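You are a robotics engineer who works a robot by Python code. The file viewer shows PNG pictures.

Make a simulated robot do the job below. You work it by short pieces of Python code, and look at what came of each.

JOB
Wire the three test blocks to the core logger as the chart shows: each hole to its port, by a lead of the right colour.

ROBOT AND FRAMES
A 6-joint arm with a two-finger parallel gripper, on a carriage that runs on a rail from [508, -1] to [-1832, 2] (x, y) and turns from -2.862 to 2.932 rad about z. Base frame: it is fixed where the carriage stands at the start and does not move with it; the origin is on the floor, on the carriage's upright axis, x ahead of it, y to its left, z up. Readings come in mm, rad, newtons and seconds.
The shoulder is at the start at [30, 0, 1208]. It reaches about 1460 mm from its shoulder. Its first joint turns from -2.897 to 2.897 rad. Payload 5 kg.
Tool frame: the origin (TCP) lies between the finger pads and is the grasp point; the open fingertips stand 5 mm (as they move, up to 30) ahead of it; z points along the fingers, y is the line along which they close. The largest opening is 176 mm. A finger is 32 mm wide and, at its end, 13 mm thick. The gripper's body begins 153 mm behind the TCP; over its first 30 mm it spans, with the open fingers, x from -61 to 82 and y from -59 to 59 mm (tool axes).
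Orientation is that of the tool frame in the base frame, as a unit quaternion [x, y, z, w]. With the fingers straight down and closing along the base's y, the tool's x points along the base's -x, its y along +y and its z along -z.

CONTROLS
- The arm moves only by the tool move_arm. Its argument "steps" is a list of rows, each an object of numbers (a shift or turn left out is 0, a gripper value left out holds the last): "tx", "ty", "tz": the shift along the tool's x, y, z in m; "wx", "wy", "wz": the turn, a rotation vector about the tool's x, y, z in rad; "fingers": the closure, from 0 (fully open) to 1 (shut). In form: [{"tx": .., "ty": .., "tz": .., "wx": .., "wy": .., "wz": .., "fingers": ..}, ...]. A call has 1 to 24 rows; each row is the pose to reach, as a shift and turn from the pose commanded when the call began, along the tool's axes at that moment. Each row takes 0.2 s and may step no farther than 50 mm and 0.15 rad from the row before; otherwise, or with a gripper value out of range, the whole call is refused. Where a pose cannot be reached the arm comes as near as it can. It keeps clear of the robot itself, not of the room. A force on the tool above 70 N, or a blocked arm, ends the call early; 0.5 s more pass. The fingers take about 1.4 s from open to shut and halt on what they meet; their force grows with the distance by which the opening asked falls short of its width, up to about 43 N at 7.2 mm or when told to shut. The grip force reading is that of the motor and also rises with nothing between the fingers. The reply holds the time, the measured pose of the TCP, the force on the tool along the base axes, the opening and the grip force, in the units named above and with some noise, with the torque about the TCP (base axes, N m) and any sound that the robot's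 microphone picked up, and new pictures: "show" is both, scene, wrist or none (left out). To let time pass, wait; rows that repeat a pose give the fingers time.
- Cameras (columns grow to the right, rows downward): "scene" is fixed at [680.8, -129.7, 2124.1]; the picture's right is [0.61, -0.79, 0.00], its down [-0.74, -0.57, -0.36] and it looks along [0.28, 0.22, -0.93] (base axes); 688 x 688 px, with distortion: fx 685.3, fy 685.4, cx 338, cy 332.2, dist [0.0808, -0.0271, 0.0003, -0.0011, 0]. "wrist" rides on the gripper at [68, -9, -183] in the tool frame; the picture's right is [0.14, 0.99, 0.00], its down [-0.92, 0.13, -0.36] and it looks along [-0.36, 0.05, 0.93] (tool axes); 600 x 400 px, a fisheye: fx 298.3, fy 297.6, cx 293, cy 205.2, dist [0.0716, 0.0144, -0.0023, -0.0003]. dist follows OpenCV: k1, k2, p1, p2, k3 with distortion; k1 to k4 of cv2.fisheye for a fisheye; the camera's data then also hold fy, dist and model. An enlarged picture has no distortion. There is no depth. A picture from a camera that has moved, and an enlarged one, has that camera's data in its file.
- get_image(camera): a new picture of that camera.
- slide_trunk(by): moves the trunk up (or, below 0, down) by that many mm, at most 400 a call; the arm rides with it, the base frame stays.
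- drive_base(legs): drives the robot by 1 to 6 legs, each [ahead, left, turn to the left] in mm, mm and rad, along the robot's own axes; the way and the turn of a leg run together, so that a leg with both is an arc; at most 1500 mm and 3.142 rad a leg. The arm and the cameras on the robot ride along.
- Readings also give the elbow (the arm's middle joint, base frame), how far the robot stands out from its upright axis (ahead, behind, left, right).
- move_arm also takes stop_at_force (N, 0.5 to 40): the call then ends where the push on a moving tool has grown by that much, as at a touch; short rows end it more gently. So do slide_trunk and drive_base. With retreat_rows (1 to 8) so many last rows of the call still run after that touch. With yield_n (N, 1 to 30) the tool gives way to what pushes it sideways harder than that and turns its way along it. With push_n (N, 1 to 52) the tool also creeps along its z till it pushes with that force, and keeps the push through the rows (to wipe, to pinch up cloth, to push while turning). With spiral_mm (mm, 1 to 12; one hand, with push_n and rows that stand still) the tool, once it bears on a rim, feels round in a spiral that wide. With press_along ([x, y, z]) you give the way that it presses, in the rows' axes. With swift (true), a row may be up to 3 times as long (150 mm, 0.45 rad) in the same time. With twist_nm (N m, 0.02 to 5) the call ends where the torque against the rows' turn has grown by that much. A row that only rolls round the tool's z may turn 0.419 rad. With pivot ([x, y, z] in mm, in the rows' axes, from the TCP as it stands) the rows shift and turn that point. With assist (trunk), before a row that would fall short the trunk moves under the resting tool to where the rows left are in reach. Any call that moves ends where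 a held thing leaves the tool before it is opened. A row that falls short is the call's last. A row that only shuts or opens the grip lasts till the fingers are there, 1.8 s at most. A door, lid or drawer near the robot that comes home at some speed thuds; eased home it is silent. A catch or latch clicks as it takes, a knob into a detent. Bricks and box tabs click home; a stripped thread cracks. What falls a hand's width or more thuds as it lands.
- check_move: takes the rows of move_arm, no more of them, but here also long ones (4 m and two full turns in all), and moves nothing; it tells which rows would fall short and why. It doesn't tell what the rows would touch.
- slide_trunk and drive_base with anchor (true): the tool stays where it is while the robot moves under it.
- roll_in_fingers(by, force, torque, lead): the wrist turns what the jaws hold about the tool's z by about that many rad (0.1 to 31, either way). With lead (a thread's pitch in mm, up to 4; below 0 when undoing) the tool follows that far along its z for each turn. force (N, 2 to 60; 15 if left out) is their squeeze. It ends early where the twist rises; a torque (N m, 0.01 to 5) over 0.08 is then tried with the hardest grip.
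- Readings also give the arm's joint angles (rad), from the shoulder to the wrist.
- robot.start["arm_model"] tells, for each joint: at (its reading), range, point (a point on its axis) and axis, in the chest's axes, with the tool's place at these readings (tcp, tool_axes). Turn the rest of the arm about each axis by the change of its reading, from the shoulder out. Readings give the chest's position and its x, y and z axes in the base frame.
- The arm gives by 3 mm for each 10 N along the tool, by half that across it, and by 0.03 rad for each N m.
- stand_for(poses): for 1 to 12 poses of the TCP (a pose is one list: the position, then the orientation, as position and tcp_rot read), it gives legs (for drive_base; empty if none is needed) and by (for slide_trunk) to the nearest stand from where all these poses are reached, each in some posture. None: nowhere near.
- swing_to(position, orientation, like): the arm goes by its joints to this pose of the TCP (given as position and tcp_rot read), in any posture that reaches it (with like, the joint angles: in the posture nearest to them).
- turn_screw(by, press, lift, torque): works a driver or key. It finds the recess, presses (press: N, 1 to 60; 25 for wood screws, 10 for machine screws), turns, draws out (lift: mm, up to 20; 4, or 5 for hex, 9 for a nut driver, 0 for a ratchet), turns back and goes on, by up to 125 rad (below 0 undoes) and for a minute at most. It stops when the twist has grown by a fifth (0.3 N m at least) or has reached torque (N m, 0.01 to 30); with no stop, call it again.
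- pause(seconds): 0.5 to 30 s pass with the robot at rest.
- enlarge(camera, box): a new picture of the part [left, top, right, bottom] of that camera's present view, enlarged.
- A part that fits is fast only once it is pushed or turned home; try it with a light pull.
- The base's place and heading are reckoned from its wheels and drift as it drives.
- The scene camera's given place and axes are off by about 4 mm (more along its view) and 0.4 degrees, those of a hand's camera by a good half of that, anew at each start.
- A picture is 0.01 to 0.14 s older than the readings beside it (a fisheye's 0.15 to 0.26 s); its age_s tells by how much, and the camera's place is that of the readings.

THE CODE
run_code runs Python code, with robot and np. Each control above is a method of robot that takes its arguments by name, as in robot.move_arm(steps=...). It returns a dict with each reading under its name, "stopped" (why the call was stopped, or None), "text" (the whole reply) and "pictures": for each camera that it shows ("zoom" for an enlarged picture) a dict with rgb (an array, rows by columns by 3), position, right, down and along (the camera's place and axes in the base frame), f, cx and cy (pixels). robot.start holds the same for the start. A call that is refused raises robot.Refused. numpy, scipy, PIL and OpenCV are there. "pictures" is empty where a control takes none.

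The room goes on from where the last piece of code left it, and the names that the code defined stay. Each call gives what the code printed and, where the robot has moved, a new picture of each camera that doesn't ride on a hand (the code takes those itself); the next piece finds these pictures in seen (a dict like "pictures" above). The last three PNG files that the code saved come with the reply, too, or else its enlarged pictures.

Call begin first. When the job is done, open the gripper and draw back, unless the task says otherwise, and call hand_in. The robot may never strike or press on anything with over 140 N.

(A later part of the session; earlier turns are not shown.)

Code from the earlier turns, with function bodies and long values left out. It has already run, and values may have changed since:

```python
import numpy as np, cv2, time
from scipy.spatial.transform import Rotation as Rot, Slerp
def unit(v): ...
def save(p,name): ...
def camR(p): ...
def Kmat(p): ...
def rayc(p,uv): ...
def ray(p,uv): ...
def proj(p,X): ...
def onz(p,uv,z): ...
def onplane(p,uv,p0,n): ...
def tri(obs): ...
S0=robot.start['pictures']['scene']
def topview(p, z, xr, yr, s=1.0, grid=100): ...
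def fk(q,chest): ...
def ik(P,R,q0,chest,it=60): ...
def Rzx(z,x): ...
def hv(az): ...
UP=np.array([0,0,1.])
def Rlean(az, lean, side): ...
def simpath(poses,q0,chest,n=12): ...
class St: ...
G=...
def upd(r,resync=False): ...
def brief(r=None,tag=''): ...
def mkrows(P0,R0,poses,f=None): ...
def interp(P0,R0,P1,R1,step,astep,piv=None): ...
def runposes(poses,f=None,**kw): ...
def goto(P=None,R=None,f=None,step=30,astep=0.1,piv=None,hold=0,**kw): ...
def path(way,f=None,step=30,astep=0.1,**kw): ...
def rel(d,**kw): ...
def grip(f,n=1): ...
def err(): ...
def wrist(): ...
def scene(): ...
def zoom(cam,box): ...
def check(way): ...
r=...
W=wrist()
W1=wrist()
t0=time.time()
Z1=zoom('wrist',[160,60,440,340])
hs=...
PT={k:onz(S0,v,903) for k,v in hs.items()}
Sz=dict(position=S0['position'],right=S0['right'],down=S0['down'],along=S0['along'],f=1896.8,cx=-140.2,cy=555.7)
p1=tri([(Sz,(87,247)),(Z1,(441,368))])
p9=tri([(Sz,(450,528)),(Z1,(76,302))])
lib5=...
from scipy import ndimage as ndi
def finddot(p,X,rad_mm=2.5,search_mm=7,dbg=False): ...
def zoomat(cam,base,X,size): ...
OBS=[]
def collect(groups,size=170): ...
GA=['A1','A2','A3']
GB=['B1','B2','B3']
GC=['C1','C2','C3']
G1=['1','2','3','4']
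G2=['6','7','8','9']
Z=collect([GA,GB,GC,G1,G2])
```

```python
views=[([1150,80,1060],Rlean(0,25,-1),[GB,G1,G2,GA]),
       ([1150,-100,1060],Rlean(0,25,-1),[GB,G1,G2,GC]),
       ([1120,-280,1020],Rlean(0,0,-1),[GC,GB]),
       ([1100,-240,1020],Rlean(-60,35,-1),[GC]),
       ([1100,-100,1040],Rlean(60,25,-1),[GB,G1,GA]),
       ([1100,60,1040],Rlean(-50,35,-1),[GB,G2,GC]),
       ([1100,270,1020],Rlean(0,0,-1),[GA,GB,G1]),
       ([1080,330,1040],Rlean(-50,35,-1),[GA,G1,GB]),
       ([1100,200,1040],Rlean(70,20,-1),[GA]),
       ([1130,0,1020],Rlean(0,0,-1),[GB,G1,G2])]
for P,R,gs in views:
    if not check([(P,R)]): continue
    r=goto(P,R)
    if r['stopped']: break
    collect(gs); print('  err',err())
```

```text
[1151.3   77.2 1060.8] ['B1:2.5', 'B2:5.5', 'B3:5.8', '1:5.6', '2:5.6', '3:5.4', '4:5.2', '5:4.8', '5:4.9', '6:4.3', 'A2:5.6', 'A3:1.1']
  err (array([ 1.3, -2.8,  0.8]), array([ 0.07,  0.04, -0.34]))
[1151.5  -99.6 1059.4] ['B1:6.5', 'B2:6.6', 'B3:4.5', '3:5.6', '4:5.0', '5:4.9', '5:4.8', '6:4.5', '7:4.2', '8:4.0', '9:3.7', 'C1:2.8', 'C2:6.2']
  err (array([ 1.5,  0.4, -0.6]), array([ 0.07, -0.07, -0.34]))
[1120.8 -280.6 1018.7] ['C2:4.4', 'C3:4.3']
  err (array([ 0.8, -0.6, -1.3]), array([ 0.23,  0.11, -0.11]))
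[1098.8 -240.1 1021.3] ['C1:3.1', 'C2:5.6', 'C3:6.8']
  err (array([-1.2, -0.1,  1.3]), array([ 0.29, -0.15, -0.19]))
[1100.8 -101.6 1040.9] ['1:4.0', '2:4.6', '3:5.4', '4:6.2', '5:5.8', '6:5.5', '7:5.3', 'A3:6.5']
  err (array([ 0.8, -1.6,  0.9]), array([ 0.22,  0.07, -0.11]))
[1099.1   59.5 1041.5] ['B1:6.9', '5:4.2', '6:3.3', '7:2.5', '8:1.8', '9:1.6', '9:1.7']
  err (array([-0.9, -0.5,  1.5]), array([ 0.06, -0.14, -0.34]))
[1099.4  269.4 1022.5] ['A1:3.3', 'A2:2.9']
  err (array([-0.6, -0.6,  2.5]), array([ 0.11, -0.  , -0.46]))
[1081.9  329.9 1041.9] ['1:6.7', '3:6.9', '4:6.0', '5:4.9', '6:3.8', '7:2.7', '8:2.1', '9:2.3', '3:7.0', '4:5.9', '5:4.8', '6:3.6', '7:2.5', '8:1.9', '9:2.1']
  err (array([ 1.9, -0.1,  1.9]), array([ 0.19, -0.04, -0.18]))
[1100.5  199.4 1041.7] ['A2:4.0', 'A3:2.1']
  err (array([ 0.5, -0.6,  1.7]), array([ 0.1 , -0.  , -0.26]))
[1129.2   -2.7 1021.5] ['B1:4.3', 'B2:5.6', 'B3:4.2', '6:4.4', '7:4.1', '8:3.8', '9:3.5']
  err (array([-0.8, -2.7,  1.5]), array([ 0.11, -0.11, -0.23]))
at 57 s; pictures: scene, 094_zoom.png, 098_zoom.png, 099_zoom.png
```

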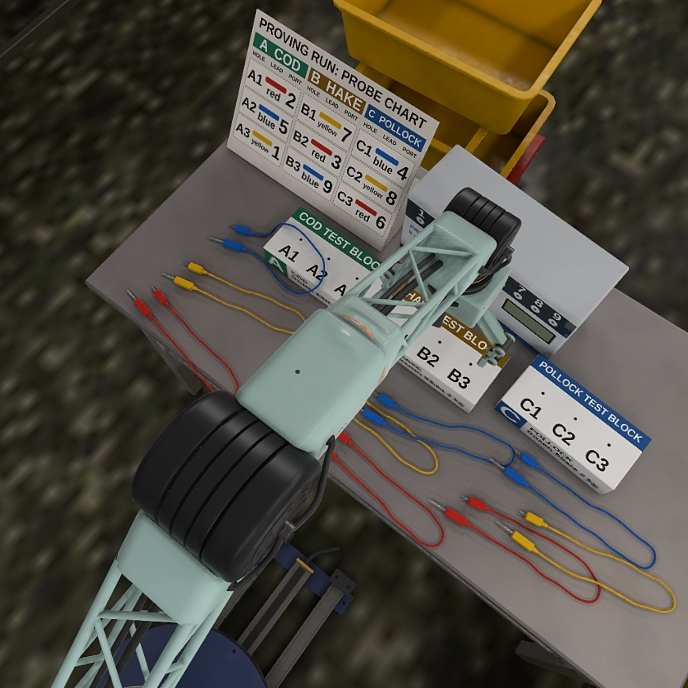

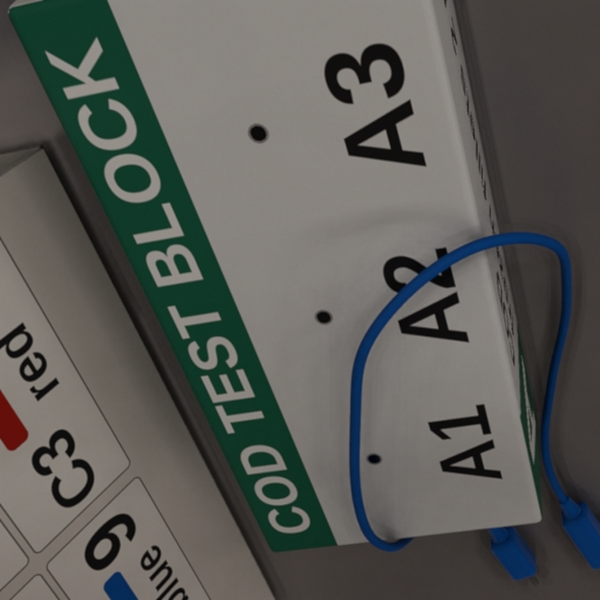

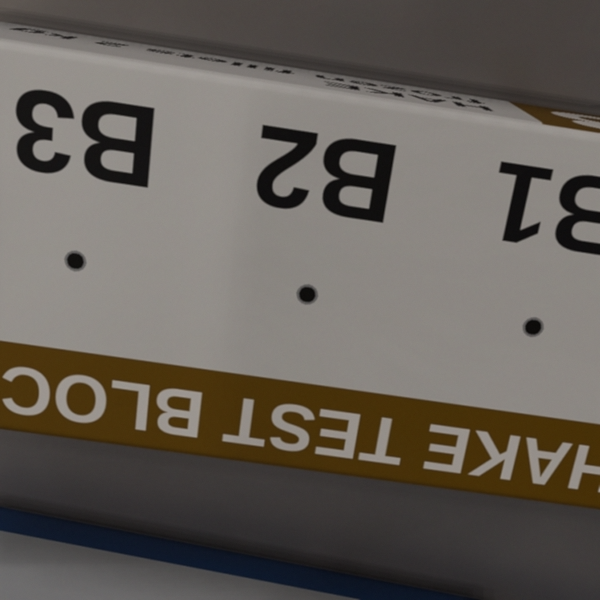

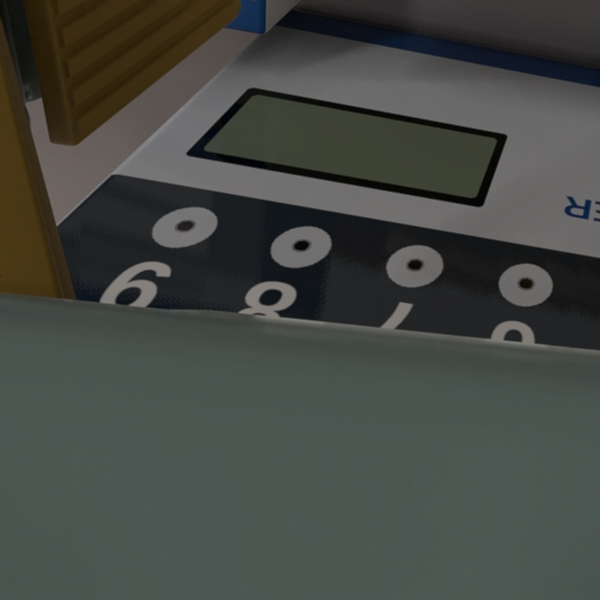

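```python
from scipy.optimize import least_squares
keys=list(PT)
def corr(p,c):
    R=camR(p); R2=R@Rot.from_rotvec(c[3:6]).as_matrix()
    q=dict(p); q['position']=np.array(p['position'])+R@c[:3]; q['right'],q['down'],q['along']=R2.T
    return q
def resid(x,obs):
    c=x[:6];X=x[6:].reshape(-1,3);out=[]
    for k,p,uv,_,_ in obs:
        q=corr(p,c);P=X[keys.index(k)]; d=(P-q['position'])@q['along']
        out.append((proj(q,P)-uv)*d/p['f'])
    return np.r_[np.ravel(out),c[:3]/2.5*0.3,c[3:]/0.005*0.3,(X-np.array([PT[k] for k in keys])).ravel()*0.01]
def fit():
    x0=np.r_[np.zeros(6),np.ravel([PT[k] for k in keys])]
    s=least_squares(resid,x0,args=(OBS,),loss='soft_l1',f_scale=0.5,x_scale=np.r_[1,1,1,.003,.003,.003,np.ones(54)])
    e=resid(s.x,OBS)[:2*len(OBS)].reshape(-1,2)
    print('cam',s.x[:3],np.degrees(s.x[3:6]),'rms',np.sqrt((e**2).mean()))
    for k,X in zip(keys,s.x[6:].reshape(-1,3)): print(k,X,sum(o[0]==k for o in OBS))
    return s,e
s,e=fit()
last=None
for o,ee in zip(OBS,e):
    key=tuple(o[3])
    if key!=last: print('\n',o[3],end=': '); last=key
    print(o[0],ee,end=' ')
```

```text
cam [-0.06  2.04  0.32] [ 0.39 -0.13 -0.2 ] rms 1.8656270906838681
A1 [1162.28  337.97  901.67] 1
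A2 [1157.14  265.16  914.14] 4
A3 [1158.4   196.41  911.1 ] 4
B1 [1147.97   61.97  913.8 ] 5
B2 [1146.82   -8.22  913.81] 4
B3 [1145.36  -78.19  915.12] 4
C1 [1179.39 -212.14  914.87] 3
C2 [1173.57 -281.52  915.39] 4
C3 [1168.74 -351.06  915.39] 3
1 [1292.16  150.74 1008.51] 4
2 [1290.3   113.99  997.95] 3
3 [1285.11   75.15  999.08] 6
4 [1281.85   37.6   998.54] 6
5 [1278.69   -0.56  998.35] 10
6 [1275.28  -38.11  998.54] 9
7 [1272.02  -75.9   998.41] 7
8 [1269.04 -113.99  998.33] 6
9 [1265.81 -151.72  998.56] 8

 [1061.3   -1.3 1149.6]: A2 [ 0.32 -0.27] A3 [ 0.08 -1.1 ] B1 [-0.44 -0.67] B2 [-0.6  -0.96] B3 [-0.76 -0.75] C1 [-0.24 -0.52] C2 [-0.17 -0.84] C3 [ 0.39 -0.59] 9 [-0.19 -0.67] 1 [0.33 8.53] 2 [-0.18  0.65] 3 [-0.62  0.2 ] 4 [-0.36 -0.29] 5 [-0.7  -0.49] 6 [-0.39 -0.52] 5 [-0.74 -0.58] 6 [-0.4  -0.59] 7 [-0.28 -0.81] 8 [-0.4 -0.8] 9 [-0.29 -0.66] 
 [1151.3   77.2 1060.8]: B1 [-0.31  0.41] B2 [0.15 0.33] B3 [0.3 0.5] 1 [-0.4   8.31] 2 [0.03 0.47] 3 [-0.48  0.05] 4 [ 0.12 -0.37] 5 [ 0.13 -0.48] 5 [ 0.18 -0.41] 6 [ 0.72 -0.38] A2 [-0.81  0.21] A3 [-0.56 -0.01] 
 [1151.5  -99.6 1059.4]: B1 [0.31 0.79] B2 [0.16 0.6 ] B3 [0.33 0.75] 3 [0.82 1.71] 4 [ 0.25 -8.94] 5 [0.37 0.99] 5 [0.4  0.96] 6 [0.73 0.93] 7 [0.78 0.71] 8 [0.54 0.73] 9 [0.69 0.86] C1 [0.72 1.2 ] C2 [0.98 0.88] 
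 [1120.8 -280.6 1018.7]: C2 [0.02 0.09] C3 [-0.01  0.22] 
 [1098.8 -240.1 1021.3]: C1 [-0.23  0.06] C2 [-0.46  0.19] C3 [-0.2   0.56] 
 [1100.8 -101.6 1040.9]: 1 [ 0.3  -0.42] 2 [  1.81 -10.58] 3 [  2.44 -10.41] 4 [-0.52  0.88] 5 [-0.84  0.34] 6 [-0.58  0.39] 7 [-0.44  0.1 ] A3 [-0.28  0.36] 
 [1099.1   59.5 1041.5]: B1 [-0.27 -1.49] 5 [-0.01 -0.66] 6 [ 0.11 -0.56] 7 [ 0.04 -0.6 ] 8 [ 0.05 -0.45] 9 [ 0.09 -0.13] 9 [ 0.12 -0.14] 
 [1099.4  269.4 1022.5]: A1 [-0.  0.] A2 [-0.05  0.15] 
 [1081.9  329.9 1041.9]: 1 [-0.25 -2.05] 3 [  0.97 -11.58] 4 [0.2 0.3] 5 [0.14 0.26] 6 [0.08 0.42] 7 [0.11 0.3 ] 8 [0.23 0.39] 9 [0.25 0.65] 3 [-0.23  0.63] 4 [0.04 0.12] 5 [-0.01  0.07] 6 [-0.05  0.18] 7 [-0.03  0.1 ] 8 [0.1  0.21] 9 [0.14 0.43] 
 [1100.5  199.4 1041.7]: A2 [0.27 0.16] A3 [0.07 0.32] 
 [1129.2   -2.7 1021.5]: B1 [0.23 0.19] B2 [ 0.09 -0.27] B3 [-0.11 -0.67] 6 [-0.16 -0.09] 7 [-0.06 -0.41] 8 [-0.23 -0.42] 9 [-0.16 -0.4 ]
at 57 s; pictures: none, as the robot has not moved
```

```python
d=(s.x[6:].reshape(-1,3))
X=dict(zip(keys,d))
u=(X['9']-X['4'])/5
for i in range(1,10): PT[str(i)]=X['4']+u*(i-4)
for k in GB+GC: PT[k]=X[k]
PT['A2']=X['A2'].copy();PT['A3']=X['A3'].copy();PT['A3'][2]=914;PT['A1']=2*PT['A2']-PT['A3']
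x0=np.r_[s.x[:6],np.ravel([PT[k] for k in keys])]
e=resid(x0,OBS)[:2*len(OBS)].reshape(-1,2)
OBS=[o for o,ee in zip(OBS,e) if np.linalg.norm(ee)<(4 if o[0][0] in 'ABC' else 2.5)]
s,e=fit()
CC=s.x[:6].copy()
for k,Xx in zip(keys,s.x[6:].reshape(-1,3)): PT[k]=Xx
goto([930,60,960],Rlean(0,0,-1))
upd(robot.pause(seconds=0.5))
W=wrist(); save(W,'w.png')
Za=zoomat('wrist',W,[890,50,860],130); save(Za,'z.png')
Zb=zoomat('wrist',W,[970,130,860],130); save(Zb,'z2.png')
```

```text
cam [-0.26  1.64  0.2 ] [ 0.35 -0.14 -0.2 ] rms 0.4758906495303158
A1 [1156.58  334.41  914.7 ] 1
A2 [1157.12  264.89  914.04] 4
A3 [1158.48  196.16  911.03] 4
B1 [1147.86   61.71  913.65] 5
B2 [1146.66   -8.5   913.72] 4
B3 [1145.2   -78.47  915.07] 4
C1 [1178.36 -211.76  915.79] 3
C2 [1173.44 -281.83  915.15] 4
C3 [1168.63 -351.41  915.18] 3
1 [1294.05  152.08  996.77] 2
2 [1288.79  113.45  998.27] 2
3 [1285.26   75.06  998.29] 4
4 [1281.61   37.31  998.44] 5
5 [1278.52   -0.85  998.36] 10
6 [1275.13  -38.44  998.56] 9
7 [1271.87  -76.25  998.44] 7
8 [1268.79 -114.27  998.4 ] 6
9 [1265.57 -152.01  998.59] 8
at 60 s; pictures: scene, w.png, z.png, z2.png
```

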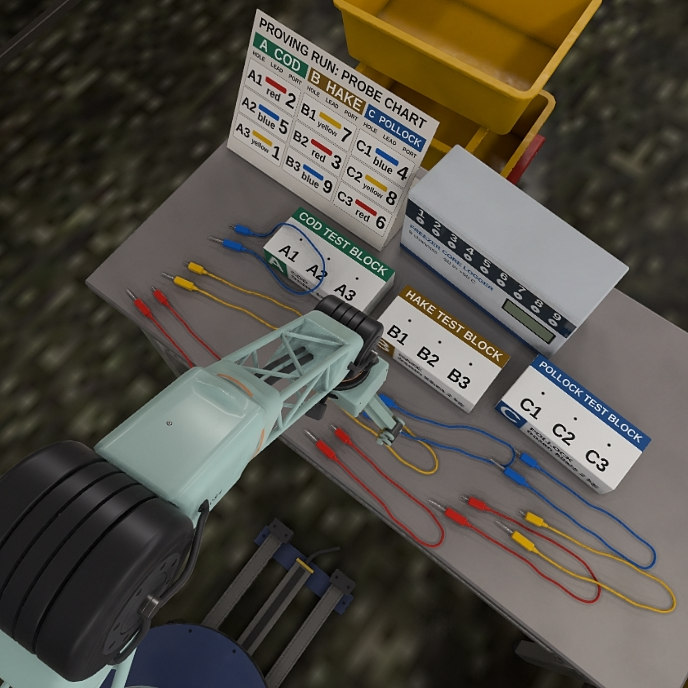

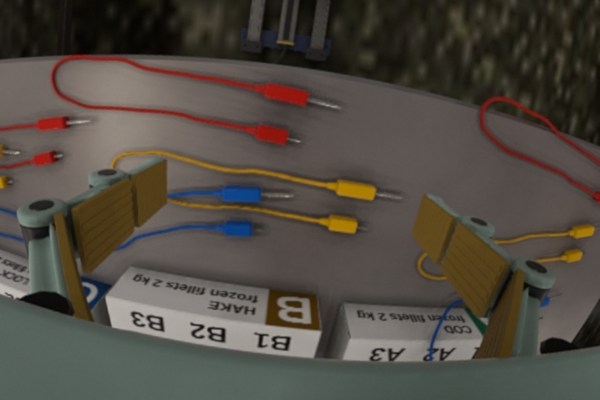

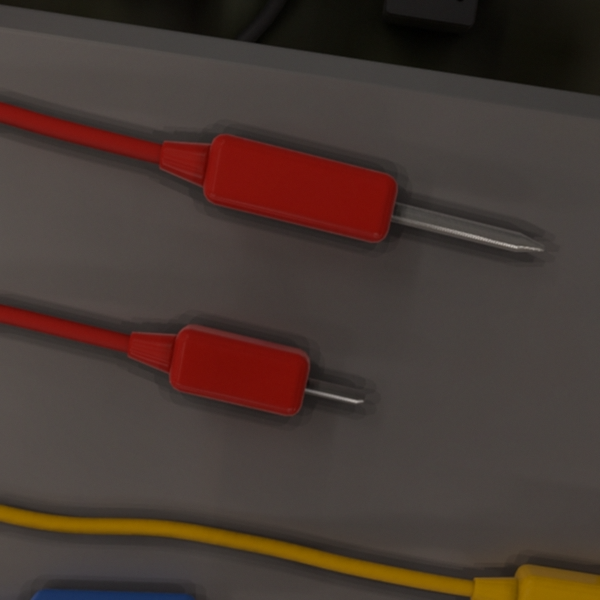

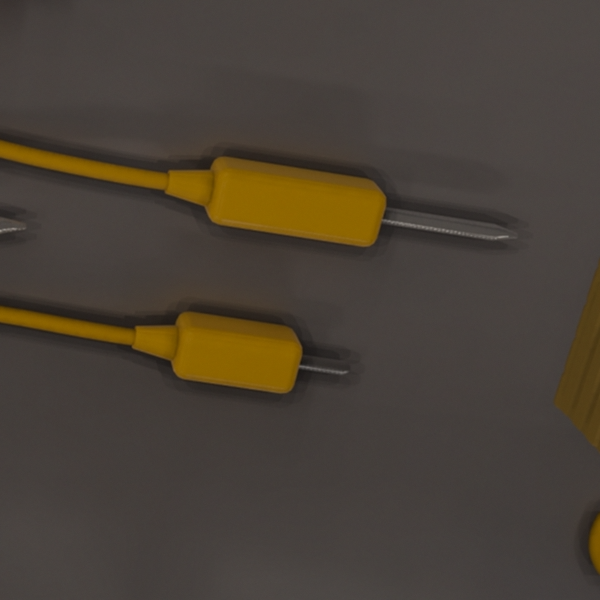

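```python
grip(0.85,1)
R=Rlean(0,35,-1)
print(check([([1010,60,930],R)]))
goto([1010,60,930],R)
upd(robot.pause(seconds=0.5))
W=wrist(); save(W,'w.png')
Zc=zoomat('wrist',W,[970,135,860],130); save(Zc,'z.png')
Zf=zoom('wrist',[245,140,345,240]); save(Zf,'z2.png'); Pf,Rf=G.Pm.copy(),G.Rm.copy()
```

```text
CHECK FAIL margins [ 2.76  1.52  0.35 -0.01  1.39  0.04] err 9.697906050015971e-06 minJ5 0.047467836673114425 end [-0.1   0.53  0.    2.21 -2.88  0.22  2.96  0.  ]
False
at 64 s; pictures: scene, w.png, z.png, z2.png
```

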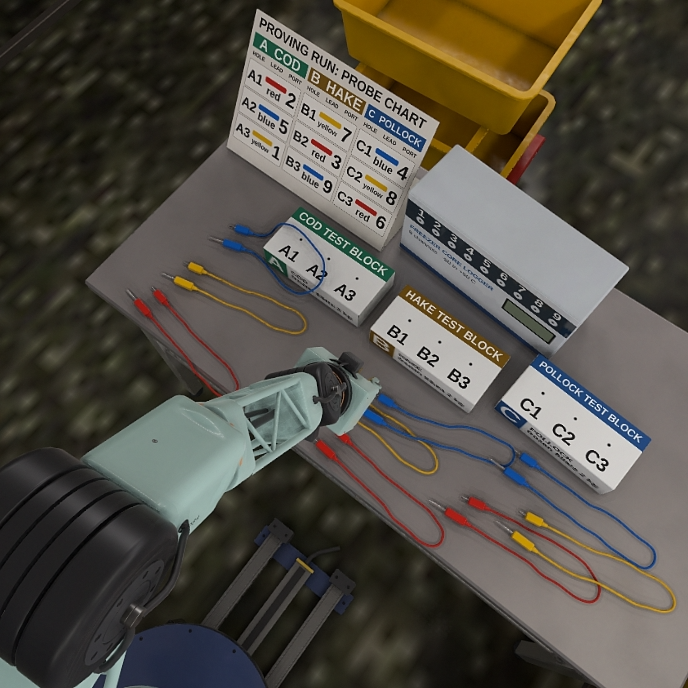

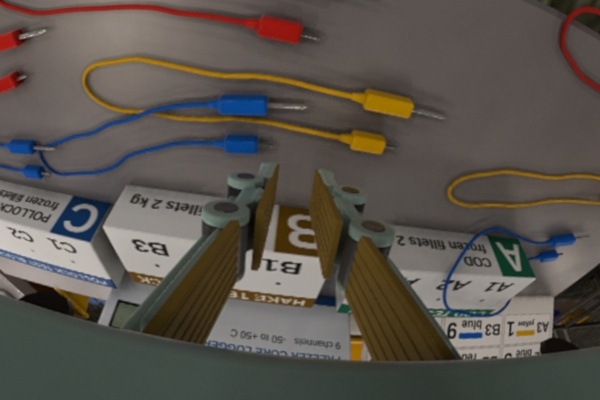

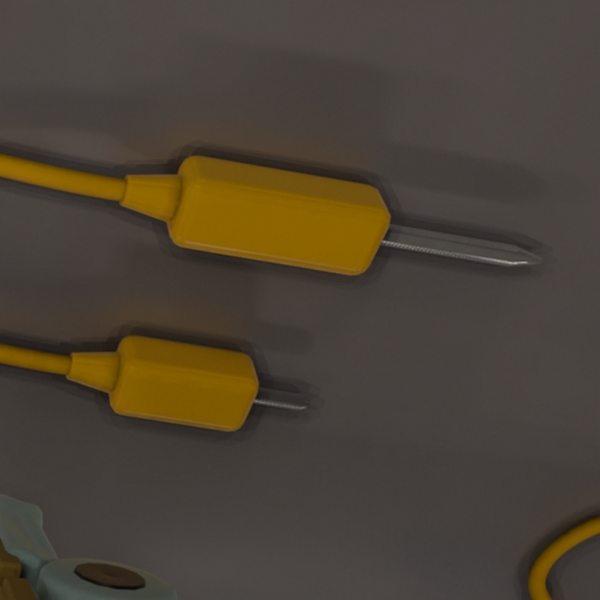

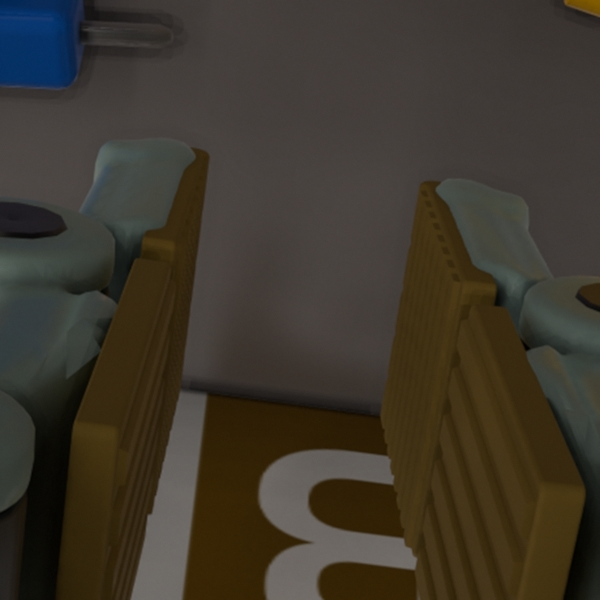

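```python
print(G.last['text']); print(err())
open('lib.py','a').write('''
def corr(p,c=None):
    c=CC if c is None else c
    R=camR(p); R2=R@Rot.from_rotvec(c[3:6]).as_matrix()
    q=dict(p); q['position']=np.array(p['position'])+R@c[:3]; q['right'],q['down'],q['along']=R2.T
    return q
def intool(p,P=None,R=None):
    P=G.Pm if P is None else P; R=G.Rm if R is None else R
    q=dict(p); q['position']=R.T@(np.array(p['position'])-P); q['right'],q['down'],q['along']=(R.T@camR(p)).T
    return q
'''); exec(open('lib.py').read())
b,c=corr(Zb),corr(Zc)
for n,a1,a2 in [('probe tip',(517,235),(542,260)),('probe pin base',(385,217),(386,235)),('probe cone end',(168,181),(123,189)),('plug tip',(350,367),(307,404)),('plug base',(301,363),(256,396)),('plug cone end',(134,336),(68,364))]:
    print(n,tri([(b,a1),(c,a2)]))
a=corr(Za)
for n,uv in [('rear',(207,168)),('front',(394,210)),('tip',(543,248)),('side1',(305,152)),('side2',(290,224)),('prear',(173,357)),('pfront',(307,385)),('ptip',(366,398)),('s1',(245,335)),('s2',(232,405))]:
    print(n,onz(a,uv,860))
ft=intool(corr(Zf),Pf,Rf); print(ft['position'])
for uv,y in [((209,155),-13),((420,185),13),((380,415),13),((184,385),-13),((175,245),-13),((463,287),13)]:
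    print(uv,onplane(ft,uv,np.array([0,y,0]),[0,1,0]),onplane(ft,uv,np.array([16*np.sign(300-uv[1]),0,0]),[1,0,0]))
```

```text
time_s: 63.7
position: [989.6, 60.6, 936.7]
tcp_rot: [0.003, 0.975, 0.002, 0.224]
contact_force: [1.3, 0.1, -0.7]
mean force: [-0.23, 0.07, 0.41]
ft_torque: [0.02, -0.01, -0.02]
gripper_width: 26.2
grip_force: 0.1
joint angles: [-0.096, 0.508, 0.0, 2.14, -0.744, 0.058, 0.836]
elbow: [581.4, 34.4, 1627.9]
trunk travel left (down, up): [-50.0, 300.0]
robot x, y, heading: [198.1, -1.0, 0.001]
stands out: [818.0, 2262.0, 348.0, 247.0]
chest position: [199.3, 0.5, 1083.3]
chest axes: [[1.0, 0.0014, -0.0001], [-0.0014, 1.0, 0.0], [0.0001, 0.0, 1.0]]
(array([-20.4,   0.6,   6.7]), array([ 0.32,  9.12, -0.26]))
probe tip (array([945.95, 177.43, 862.94]), array([0.07, 0.07]))
probe pin base (array([946.06, 146.93, 861.95]), array([0.11, 0.11]))
probe cone end (array([944.59,  95.99, 861.75]), array([0.14, 0.14]))
plug tip (array([983.35, 146.37, 864.35]), array([0.36, 0.36]))
plug base (array([984.74, 135.72, 862.09]), array([0.08, 0.08]))
plug cone end (array([983.62,  94.91, 861.46]), array([0.12, 0.12]))
rear [862.37  24.76 860.  ]
front [865.15  64.85 860.  ]
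tip [868.3   97.61 860.  ]
side1 [856.48  44.69 860.  ]
side2 [870.94  43.38 860.  ]
prear [901.89  21.33 860.  ]
pfront [903.84  51.39 860.  ]
ptip [904.86  64.8  860.  ]
s1 [895.02  36.52 860.  ]
s2 [910.51  35.37 860.  ]
[  67.12   -9.23 -184.41]
(209, 155) [  5.19 -13.    73.03] [ 16.   -12.34  28.11]
(420, 185) [18.28 13.   18.32] [16.   14.04 27.79]
(380, 415) [-11.47  13.    18.62] [-16.    14.28  30.34]
(184, 385) [-53.65 -13.   129.69] [-16.   -11.82  31.78]
(175, 245) [ 26.86 -13.   -48.93] [ 16.   -14.02 -12.41]
(463, 287) [ 21.46  13.   -31.61] [ 16.    15.66 -13.35]
at 64 s; pictures: none, as the robot has not moved
```

```python
lib6=r'''
def runposes(poses,f=None,**kw):
    r=None
    while poses:
        ch=[]
        for P,R in poses[:24]:
            if np.linalg.norm(Rot.from_matrix(G.R.T@R).as_rotvec())>2.6: break
            ch.append((P,R))
        poses=poses[len(ch):]
        r=robot.move_arm(steps=mkrows(G.P,G.R,ch,f),**kw)
        G.P,G.R=ch[-1][0].copy(),ch[-1][1].copy()
        if f is not None: G.f=f
        upd(r)
        extra=[l for l in r['text'].split('\n') if l.split(':')[0] not in KNOWN]
        if extra: print('   >>',extra)
        if r['stopped']: print('STOPPED:',r['stopped']); break
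        e,a=err()
        if 'push_n' in kw or 'yield_n' in kw: upd(r,True)
        elif np.linalg.norm(e)>8 or np.linalg.norm(a)>2:
            print('OFF TARGET',e,a); upd(r,True); r['stopped']='off target'; break
    return r
KNOWN={'time_s','position','tcp_rot','contact_force','mean force','ft_torque','gripper_width','grip_force','joint angles','elbow','trunk travel left (down, up)','robot x, y, heading','stands out','chest position','chest axes',"joints allow a turn about the tool's z of"}
class Halt(Exception): pass
def go(way,**kw):
    if not check(way): raise Halt('check failed')
    r=path(way,**kw)
    if r['stopped']: raise Halt(r['stopped'])
    return r
def settle(t=0.5):
    r=upd(robot.pause(seconds=t)); return r
def fmean():
    for l in G.last['text'].split('\n'):
        if l.startswith('mean force'): return np.array(eval(l.split(':')[1]))
    return np.array(G.last['contact_force'])
'''
open('lib.py','a').write(lib6); exec(lib6)
upd(G.last,True)
r=goto([1000,60,970],Rlean(0,0,-1),astep=0.05); brief(); print(err(),r['joint angles'])
go([([1050,130,960],None),([1050,130,900],None)],f=0.91); brief(); print(err())
r=goto([1050,130,878],step=2,stop_at_force=3); brief(); settle(); brief(); print(fmean())
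```

```text
t 66.5 P [999.6, 59.9, 973.0] F [-0.4, 0.6, 0.9] w 26.2 g 0.0 stop None
(array([-0.4, -0.1,  3. ]), array([-0.11,  0.  ,  0.23])) [-0.077, 0.595, 0.0, 1.737, -0.005, 0.812, 0.079]
 t 67.9 P [1049.8, 127.2, 901.1] F [0.3, -0.1, 0.1] w 15.9 g 0.1 stop None
(array([-0.2, -2.8,  1.1]), array([-0.23,  0.11,  0.23]))
 t 70.4 P [1051.0, 128.9, 880.1] F [0.5, -0.2, 0.0] w 15.9 g 0.1 stop None
 t 70.9 P [1051.1, 128.7, 880.1] F [0.5, -0.5, -1.4] w 15.9 g 0.0 stop None
[ 0.   -0.09 -0.17]
at 71 s; pictures: scene
```

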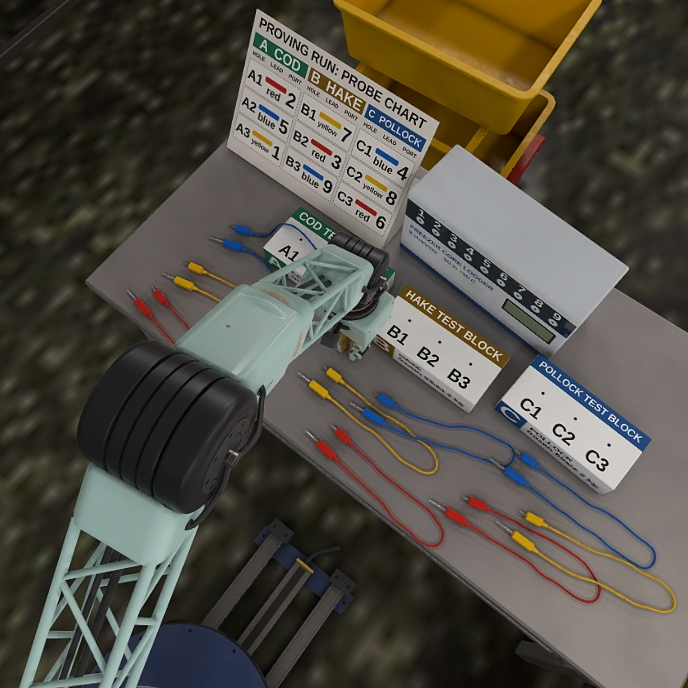

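```python
r=goto([1050,130,858],step=1,stop_at_force=3); brief(); settle(); brief(); print(fmean())
Z=zoom('wrist',[245,130,345,230]); save(Z,'z.png')
rel([0,0,1]); settle(); brief(); print(fmean())
rel([0,0,1]); settle(); brief(); print(fmean())
```

```text
>> ["stopped in row 3: the force on the tool changed by as much as was asked; the commanded pose now lies on the row's line, as far along as the tool got"]
STOPPED: stopped in row 3: the force on the tool changed by as much as was asked; the commanded pose now lies on the row's line, as far along as the tool got
 t 72.0 P [1050.9, 129.0, 878.1] F [0.7, 0.7, 1.8] w 15.9 g 0.0 stop stopped in row 3: the force on the tool changed by as much as was asked; the commanded pose now lies on the row's line, as far along as the tool got
 t 72.5 P [1050.3, 129.4, 877.8] F [0.1, 0.1, 0.6] w 15.9 g 0.1 stop None
[-0.11  0.42  0.79]
 t 73.6 P [1049.3, 129.7, 879.5] F [0.4, -0.2, 0.4] w 15.9 g 0.1 stop None
[-0.18 -0.09  0.15]
 t 74.5 P [1049.4, 128.4, 880.2] F [0.3, 0.3, -0.4] w 15.9 g 0.2 stop None
[ 0.48  0.   -0.13]
at 74 s; pictures: scene, z.png
```

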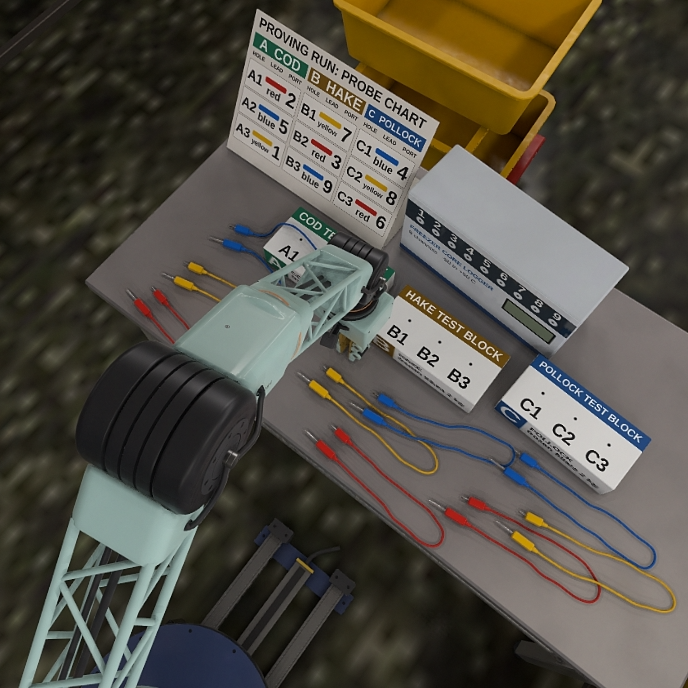

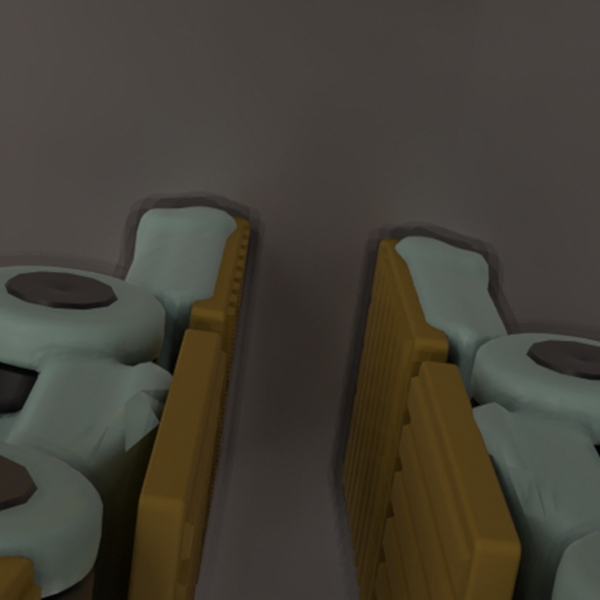

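```python
r=goto(G.P+[0,0,-8],step=0.7,stop_at_force=8); brief(); settle(); brief(); print(fmean())
Z=zoom('wrist',[245,130,345,230]); ft=intool(corr(Z))
rel([0,0,20])
for uv,y in [((250,222),-8),((380,243),8),((343,480),8)]:
    print(uv,[onplane(ft,uv,np.array([0,0,z]),[0,0,1]) for z in (23,29)])
for n,a1,a2 in [('top corner rear near',(222,172),(197,181)),('top corner front near',(381,193),(378,207)),('top corner front far',(368,245),(357,274)),('bottom corner near',(215,158),(187,156))]:
    print(n,tri([(b,a1),(c,a2)]))
go([([1040,150,930],Rlean(90,0,1)),([1040,150,900],Rlean(90,45,1))]); brief(); print(err(),G.last['joint angles'])
```

```text
>> ["stopped in row 10: the force on the tool changed by as much as was asked; the commanded pose now lies on the row's line, as far along as the tool got"]
STOPPED: stopped in row 10: the force on the tool changed by as much as was asked; the commanded pose now lies on the row's line, as far along as the tool got
 t 77.0 P [1050.1, 129.7, 879.3] F [-0.9, -1.2, 1.0] w 15.9 g 0.1 stop stopped in row 10: the force on the tool changed by as much as was asked; the commanded pose now lies on the row's line, as far along as the tool got
 t 77.6 P [1050.1, 129.7, 879.4] F [-1.1, -0.7, 0.8] w 15.9 g 0.1 stop None
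[ 0.13 -0.55  0.65]
(250, 222) [array([18.02, -7.89, 23.  ]), array([16.59, -7.85, 29.  ])]
(380, 243) [array([17.67,  7.89, 23.  ]), array([16.23,  8.38, 29.  ])]
(343, 480) [array([-13.2,   8.1,  23. ]), array([-15.54,   8.6 ,  29.  ])]
top corner rear near (array([939.58, 107.43, 865.61]), array([0.39, 0.39]))
top corner front near (array([941.41, 144.56, 860.22]), array([0.65, 0.65]))
top corner front far (array([951.46, 142.47, 867.94]), array([0.11, 0.11]))
bottom corner near (array([939.07, 106.79, 856.58]), array([0.14, 0.14]))
 t 83.5 P [1040.1, 149.6, 899.3] F [-0.3, -1.2, -0.5] w 15.9 g 0.0 stop None
(array([ 0.1, -0.4, -0.7]), array([-0.1 ,  0.16, -0.37])) [0.106, 0.822, 0.0, 1.707, 0.986, 1.004, 0.75]
at 84 s; pictures: scene, 129_zoom.png
```

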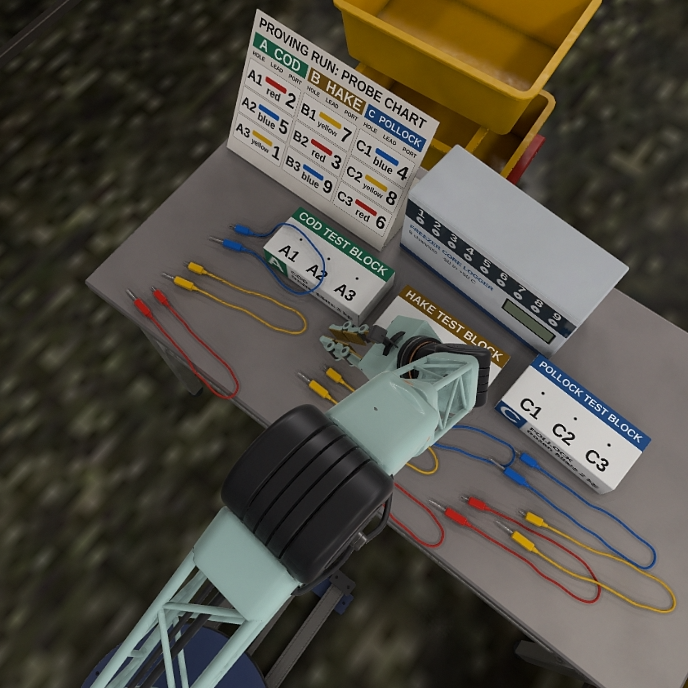

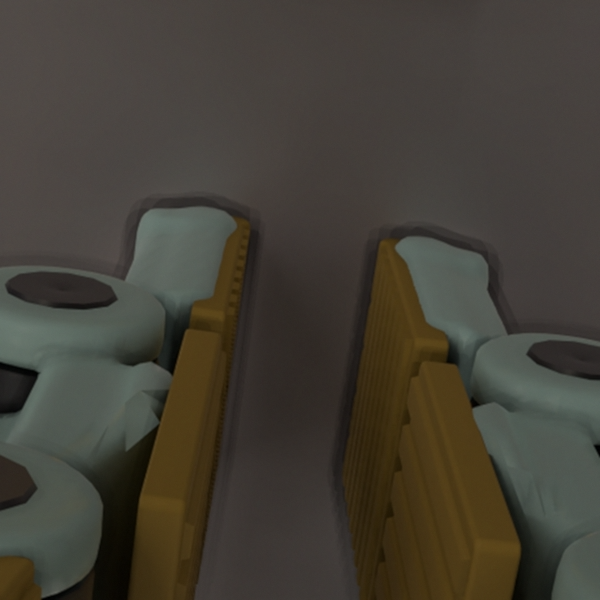

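```python
r=goto([1040,150,872],step=1,stop_at_force=4); brief(); settle(); brief(); print(fmean())
rel([0,0,60])
settle()
W=wrist(); save(W,'w.png')
```

```text
>> ["stopped in row 20: the force on the tool changed by as much as was asked; the commanded pose now lies on the row's line, as far along as the tool got"]
STOPPED: stopped in row 20: the force on the tool changed by as much as was asked; the commanded pose now lies on the row's line, as far along as the tool got
 t 87.9 P [1039.1, 149.9, 881.8] F [0.8, 0.8, -0.4] w 15.9 g 0.0 stop stopped in row 20: the force on the tool changed by as much as was asked; the commanded pose now lies on the row's line, as far along as the tool got
 t 88.4 P [1039.1, 149.9, 881.8] F [-0.1, -0.9, 0.3] w 15.9 g 0.1 stop None
[-0.17 -0.37  0.87]
at 90 s; pictures: scene, w.png
```

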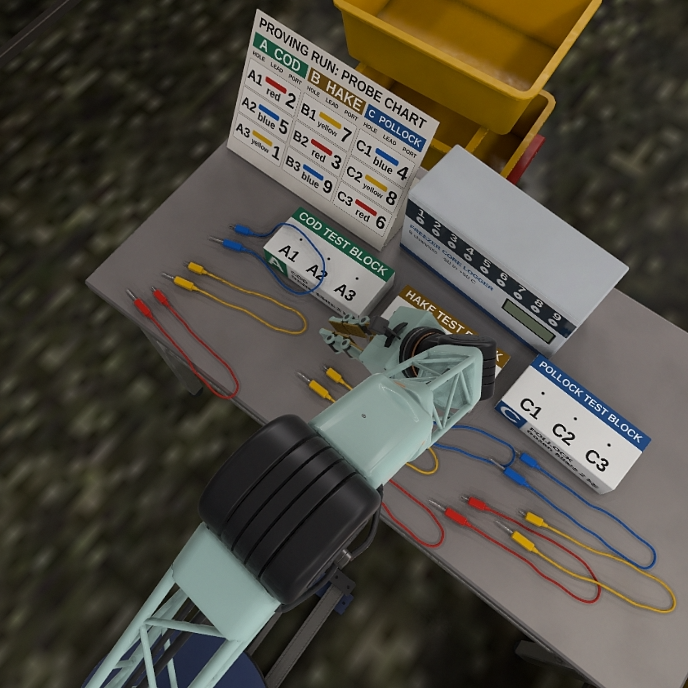

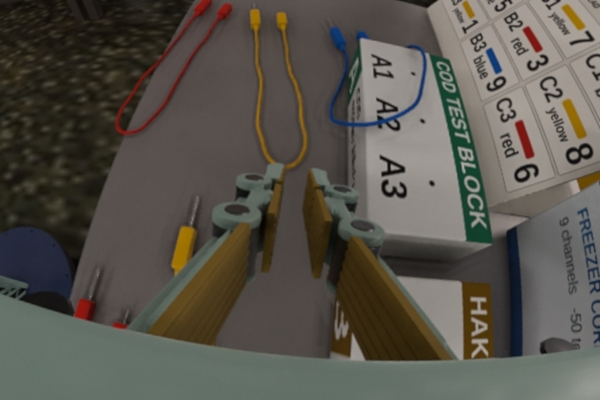

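```python
lib7=r'''
from scipy.optimize import minimize, least_squares
from scipy.spatial import ConvexHull
TAB=850.
DIM={'probe':dict(L=40,W=14,H=14,pin=32),'plug':dict(L=30,W=15,H=15,pin=14)}
def cmask(rgb,col):
    h=cv2.cvtColor(cv2.GaussianBlur(rgb,(0,0),0.8),cv2.COLOR_RGB2HSV).astype(int);H,S,V=h[...,0],h[...,1],h[...,2]
    if col=='red': return ((H<8)|(H>170))&(S>120)&(V>35)
    if col=='blue': return (H>98)&(H<118)&(S>140)&(V>35)
    return (H>14)&(H<30)&(S>160)&(V>55)
def boxpts(L,W,H,r=2.0):
    # origin: centre of the front face; x along the pin
    sph=np.array([unit([a,b,c]) for a in(0,1) for b in(0,1) for c in(0,1) if a+b+c])
    out=[]
    for sx in(-1,1):
        for sy in(-1,1):
            for sz in(-1,1):
                s=np.array([sx,sy,sz]); out.append(s*(np.array([L/2-r,W/2-r,H/2-r])+sph*r)-[L/2,0,0])
    return np.vstack(out)
def conepts(L):
    a=np.linspace(0,2*np.pi,12,endpoint=False)
    return np.vstack([np.c_[np.full(12,-L),4.2*np.cos(a),4.2*np.sin(a)],np.c_[np.full(12,-L-10),2.8*np.cos(a),2.8*np.sin(a)]])
def hull2(uv):
    return uv[ConvexHull(uv).vertices]
def sdpoly(poly,pts):
    a=poly;b=np.roll(poly,-1,0);e=b-a;n=np.c_[e[:,1],-e[:,0]];n/=np.linalg.norm(n,axis=1)[:,None]+1e-9
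    return (pts@n.T-(a*n).sum(1)).max(1)
def Ryaw(az): return Rot.from_euler('z',az,degrees=True).as_matrix()
def fithandle(p,kind,col,F0,az0,z=None,dims=None,free=False,search=8):
    d=dims or DIM[kind]; z=TAB+d['H']/2 if z is None else z
    m=cmask(p['rgb'],col); bp=boxpts(d['L'],d['W'],d['H']); cp=conepts(d['L'])
    F0=np.array([F0[0],F0[1],z],float); s=p['f']/((F0-p['position'])@np.array(p['along']))
    c=proj(p,F0-hv(az0)*d['L']/2); R=int((d['L']/2+14+search)*s); st=max(1,int(s/2))
    ys,xs=np.mgrid[max(0,int(c[1])-R):min(m.shape[0],int(c[1])+R):st,max(0,int(c[0])-R):min(m.shape[1],int(c[0])+R):st]
    pts=np.c_[xs.ravel(),ys.ravel()].astype(float); mv=m[ys.ravel(),xs.ravel()].astype(float)
    def polys(x):
        b=boxpts(x[3],x[4],x[5]) if free else bp; cc=conepts(x[3]) if free else cp
        Rm=Ryaw(x[2]);F=np.array([x[0],x[1],TAB+x[5]/2 if free else z])
        return hull2(proj(p,b@Rm.T+F)),hull2(proj(p,cc@Rm.T+F))
    def res(x,w):
        A,B=polys(x); sd=np.minimum(sdpoly(A,pts),sdpoly(B,pts))/s
        return 1/(1+np.exp(np.clip(sd/w,-30,30)))-mv
    x=np.r_[F0[:2],az0]
    if free: x=np.r_[x,d['L'],d['W'],d['H']]
    for w in(2.5,0.8,0.25):
        x=least_squares(res,x,args=(w,),diff_step=None,max_nfev=25,x_scale=1.0).x
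    A,B=polys(x); ins=sdpoly(A,pts)<0; fill=mv[ins].mean()
    im=p['rgb'].copy()
    im=np.clip(im.astype(float)*1.5,0,255).astype(np.uint8)
    for Q in(A,B): cv2.polylines(im,[np.round(Q*8).astype(np.int32)],True,(0,255,0),1,cv2.LINE_AA,3)
    F=np.array([x[0],x[1],z]); t=proj(p,F+hv(x[2])*d['pin']); cv2.circle(im,(int(round(t[0])),int(round(t[1]))),3,(255,0,255),1)
    return dict(F=F,az=x[2],fill=fill,im=im,x=x)
def bright(p,g=1.5):
    return np.clip((p['rgb'] if isinstance(p,dict) else p).astype(float)*g,0,255).astype(np.uint8)
def grasp_pose(kind,F,az,lean=None,back=None,gap=1.0):
    if kind=='probe':
        lean=45 if lean is None else lean; back=27 if back is None else back; R=Rlean(az,lean,1); c=np.array([-16,0,29.])
    else:
        lean=20 if lean is None else lean; back=35 if back is None else back; R=Rlean(az,lean,-1); c=np.array([16,0,29.])
    C=np.array([F[0],F[1],TAB+gap])-hv(az)*back
    return C-R@c,R
def wz(X,size=110):
    W=wrist(); return corr(zoomat('wrist',W,X,size)),corr(W)
def servo(P,R=None,tol=0.5,n=3):
    # bring the measured pose to P,R
    R=G.R.copy() if R is None else R
    for i in range(n):
        e=np.array(P)-G.Pm; a=Rot.from_matrix(R@G.Rm.T).as_rotvec()
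        if np.linalg.norm(e)<tol and np.linalg.norm(a)<0.006: break
        r=goto(G.P+e*0.8,Rot.from_rotvec(a*0.7).as_matrix()@G.R if np.linalg.norm(a)>0.006 else None,hold=1)
        if r['stopped']: raise Halt(r['stopped'])
    return np.array(P)-G.Pm
'''
open('lib.py','a').write(lib7); exec(lib7)
for nm,Zq,kind,col,F,az in [('Za',Za,'probe','red',[865,65],86),('Za',Za,'plug','red',[904,51],86),('Zb',Zb,'probe','yellow',[948,147],89),('Zc',Zc,'probe','yellow',[950,147],89),('Zb',Zb,'plug','yellow',[987,135],89),('Zc',Zc,'plug','yellow',[989,135],89)]:
    t0=time.time(); h=fithandle(corr(Zq),kind,col,F,az,free=True); print(nm,kind,h['x'],h['fill'],round(time.time()-t0,1))
save(h['im'],'z.png')
```

```text
Za probe [865.48  64.9   84.96  41.92  14.58   3.96] 0.986159169550173 6.4
Za plug [903.52  50.99  85.18  29.82  12.27  22.71] 0.9843419382141346 5.7
Zb probe [946.6  145.43  89.08  39.17  12.91  16.08] 0.9913101604278075 4.2
Zc probe [947.56 145.93  89.    39.2   12.86  15.15] 0.9932279909706546 5.6
Zb plug [986.1  134.84  89.02  29.54  12.97  15.15] 0.9896616541353384 3.1
Zc plug [987.34 135.39  89.01  29.67  12.72  14.3 ] 0.9928698752228164 3.9
at 90 s; pictures: z.png
```

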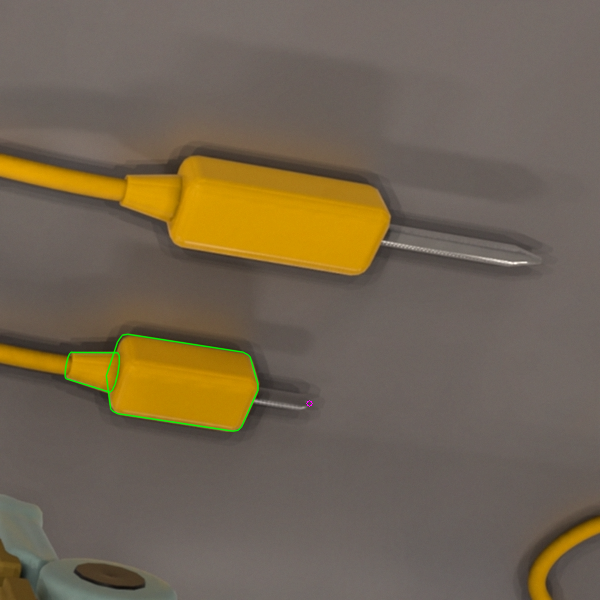

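```python
lib8=r'''
DIM={'probe':dict(L=40,W=13.5,H=14.5,pin=32),'plug':dict(L=30,W=13.5,H=14.5,pin=14)}
def look_pick(kind,col,F,az,lean=None,f=0.85,zsafe=None,move=True,z=None):
    P,R=grasp_pose(kind,F,az,lean)
    V=P+(-hv(az)*65+UP*35 if kind=='probe' else hv(az)*45+UP*40)
    if move:
        zs=max(V[2],G.P[2],zsafe or 0)
        go([([G.P[0],G.P[1],zs],None),([V[0],V[1],zs],R),(V,R)],f=f)
    settle()
    Z,W=wz(np.r_[F[:2],857]-hv(az)*10,130)
    h=fithandle(Z,kind,col,F,az,z=z,search=14); print('fit',h['F'],round(h['az'],1),'fill',round(h['fill'],3))
    save(h['im'],'z.png'); save(bright(W,1.2),'w.png')
    return h
'''
open('lib.py','a').write(lib8); exec(lib8)
h=look_pick('probe','blue',[1033,-238],90,zsafe=960)
```

```text
fit [1038.03 -236.38  857.25] 90.7 fill 0.963
at 95 s; pictures: scene, z.png, w.png
```

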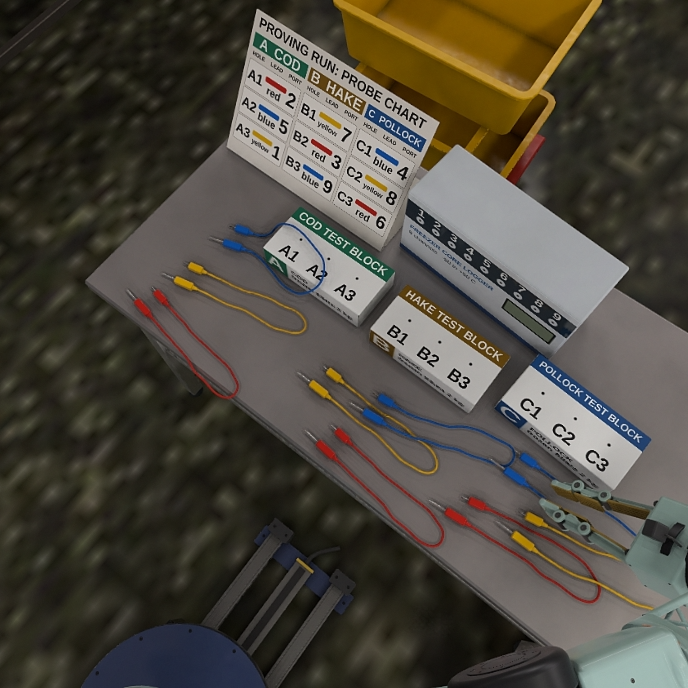

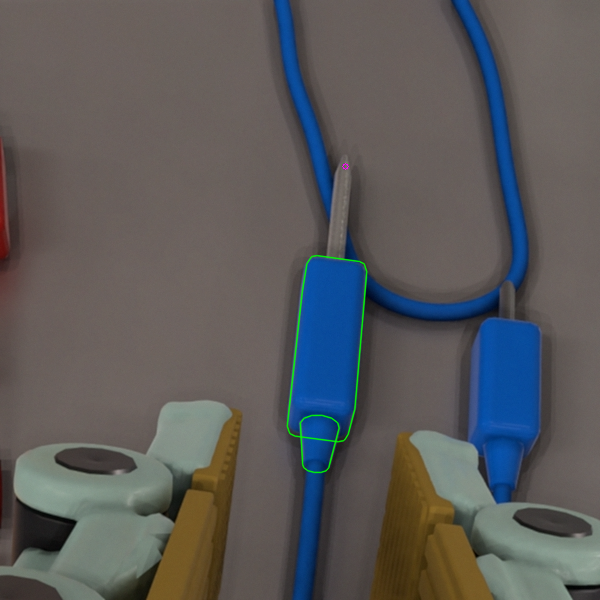

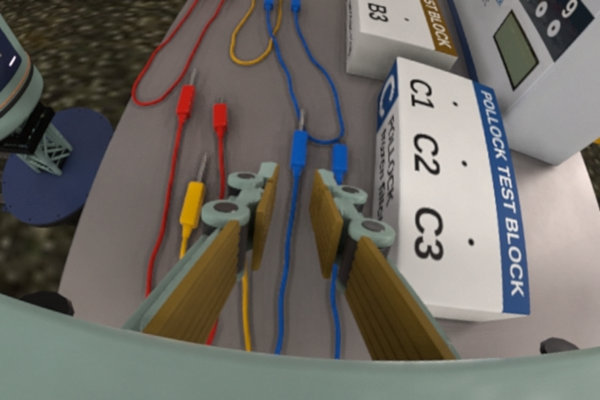

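```python
lib9=r'''
HB=[245,125,345,225]
def descend(kind,h,lean=None,back=None,gap=1.2,f=None):
    P,R=grasp_pose(kind,h['F'],h['az'],lean,back,gap)
    go([(P+UP*25,R),(P+UP*16,R)],step=15,f=f)
    settle(); servo(P+UP*16,R,tol=0.7,n=2)
    r=goto(G.P+(P-G.Pm)*[0,0,1]+UP*2,step=3,stop_at_force=5,hold=1)
    if not r['stopped']: servo(P,R,tol=0.6,n=2)
    print('at grasp, residual',P-G.Pm,'F',G.last['contact_force'])
    G.kind=kind;G.h=h
    settle(); Z=zoom('wrist',HB); save(bright(Z),'z.png'); return Z
'''
open('lib.py','a').write(lib9); exec(lib9)
Z=descend('probe',h)
```

```text
at grasp, residual [ 0.58 -0.07  0.22] F [-0.5, 1.0, 0.6]
at 101 s; pictures: scene, z.png
```

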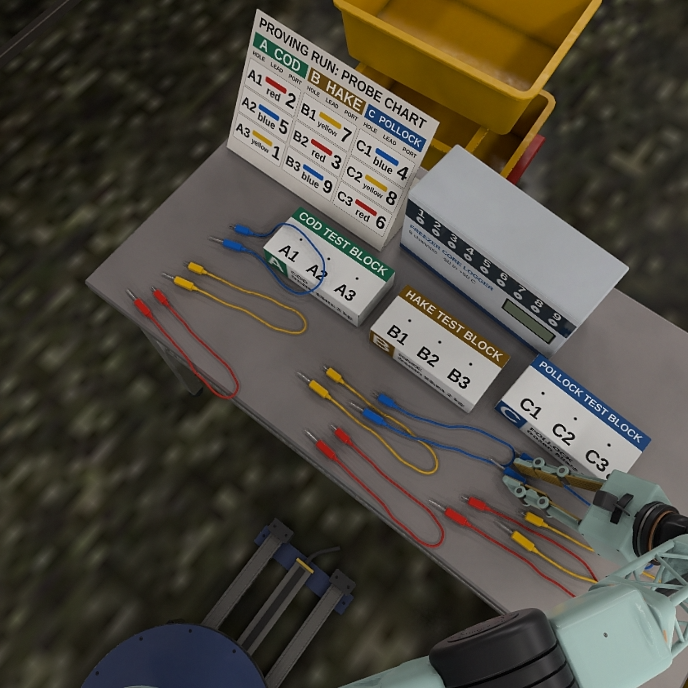

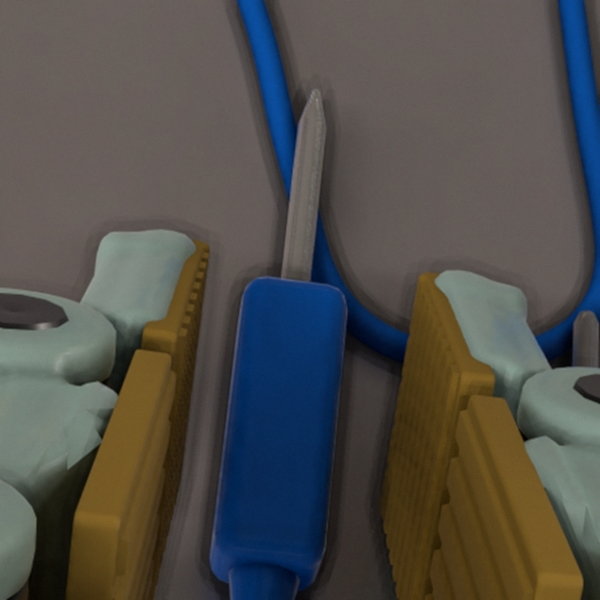

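```python
Zpre=intool(corr(Z))
grip(0.91,1); brief(); grip(1.0,2); brief()
Z0=zoom('wrist',HB)
go([(G.P+UP*40,None)],step=10); brief()
settle(); Z=zoom('wrist',HB); save(np.hstack([bright(Z0),bright(Z)]),'z.png'); ZT=intool(corr(Z))
```

```text
t 101.5 P [1037.8, -272.5, 882.9] F [0.2, -0.4, 0.4] w 16.1 g 0.3 stop None
 t 102.5 P [1038.0, -272.5, 882.6] F [0.0, -0.3, 0.8] w 14.0 g 42.7 stop None
 t 103.8 P [1039.0, -272.0, 923.3] F [0.8, 0.4, -0.3] w 14.0 g 42.8 stop None
at 104 s; pictures: scene, z.png
```

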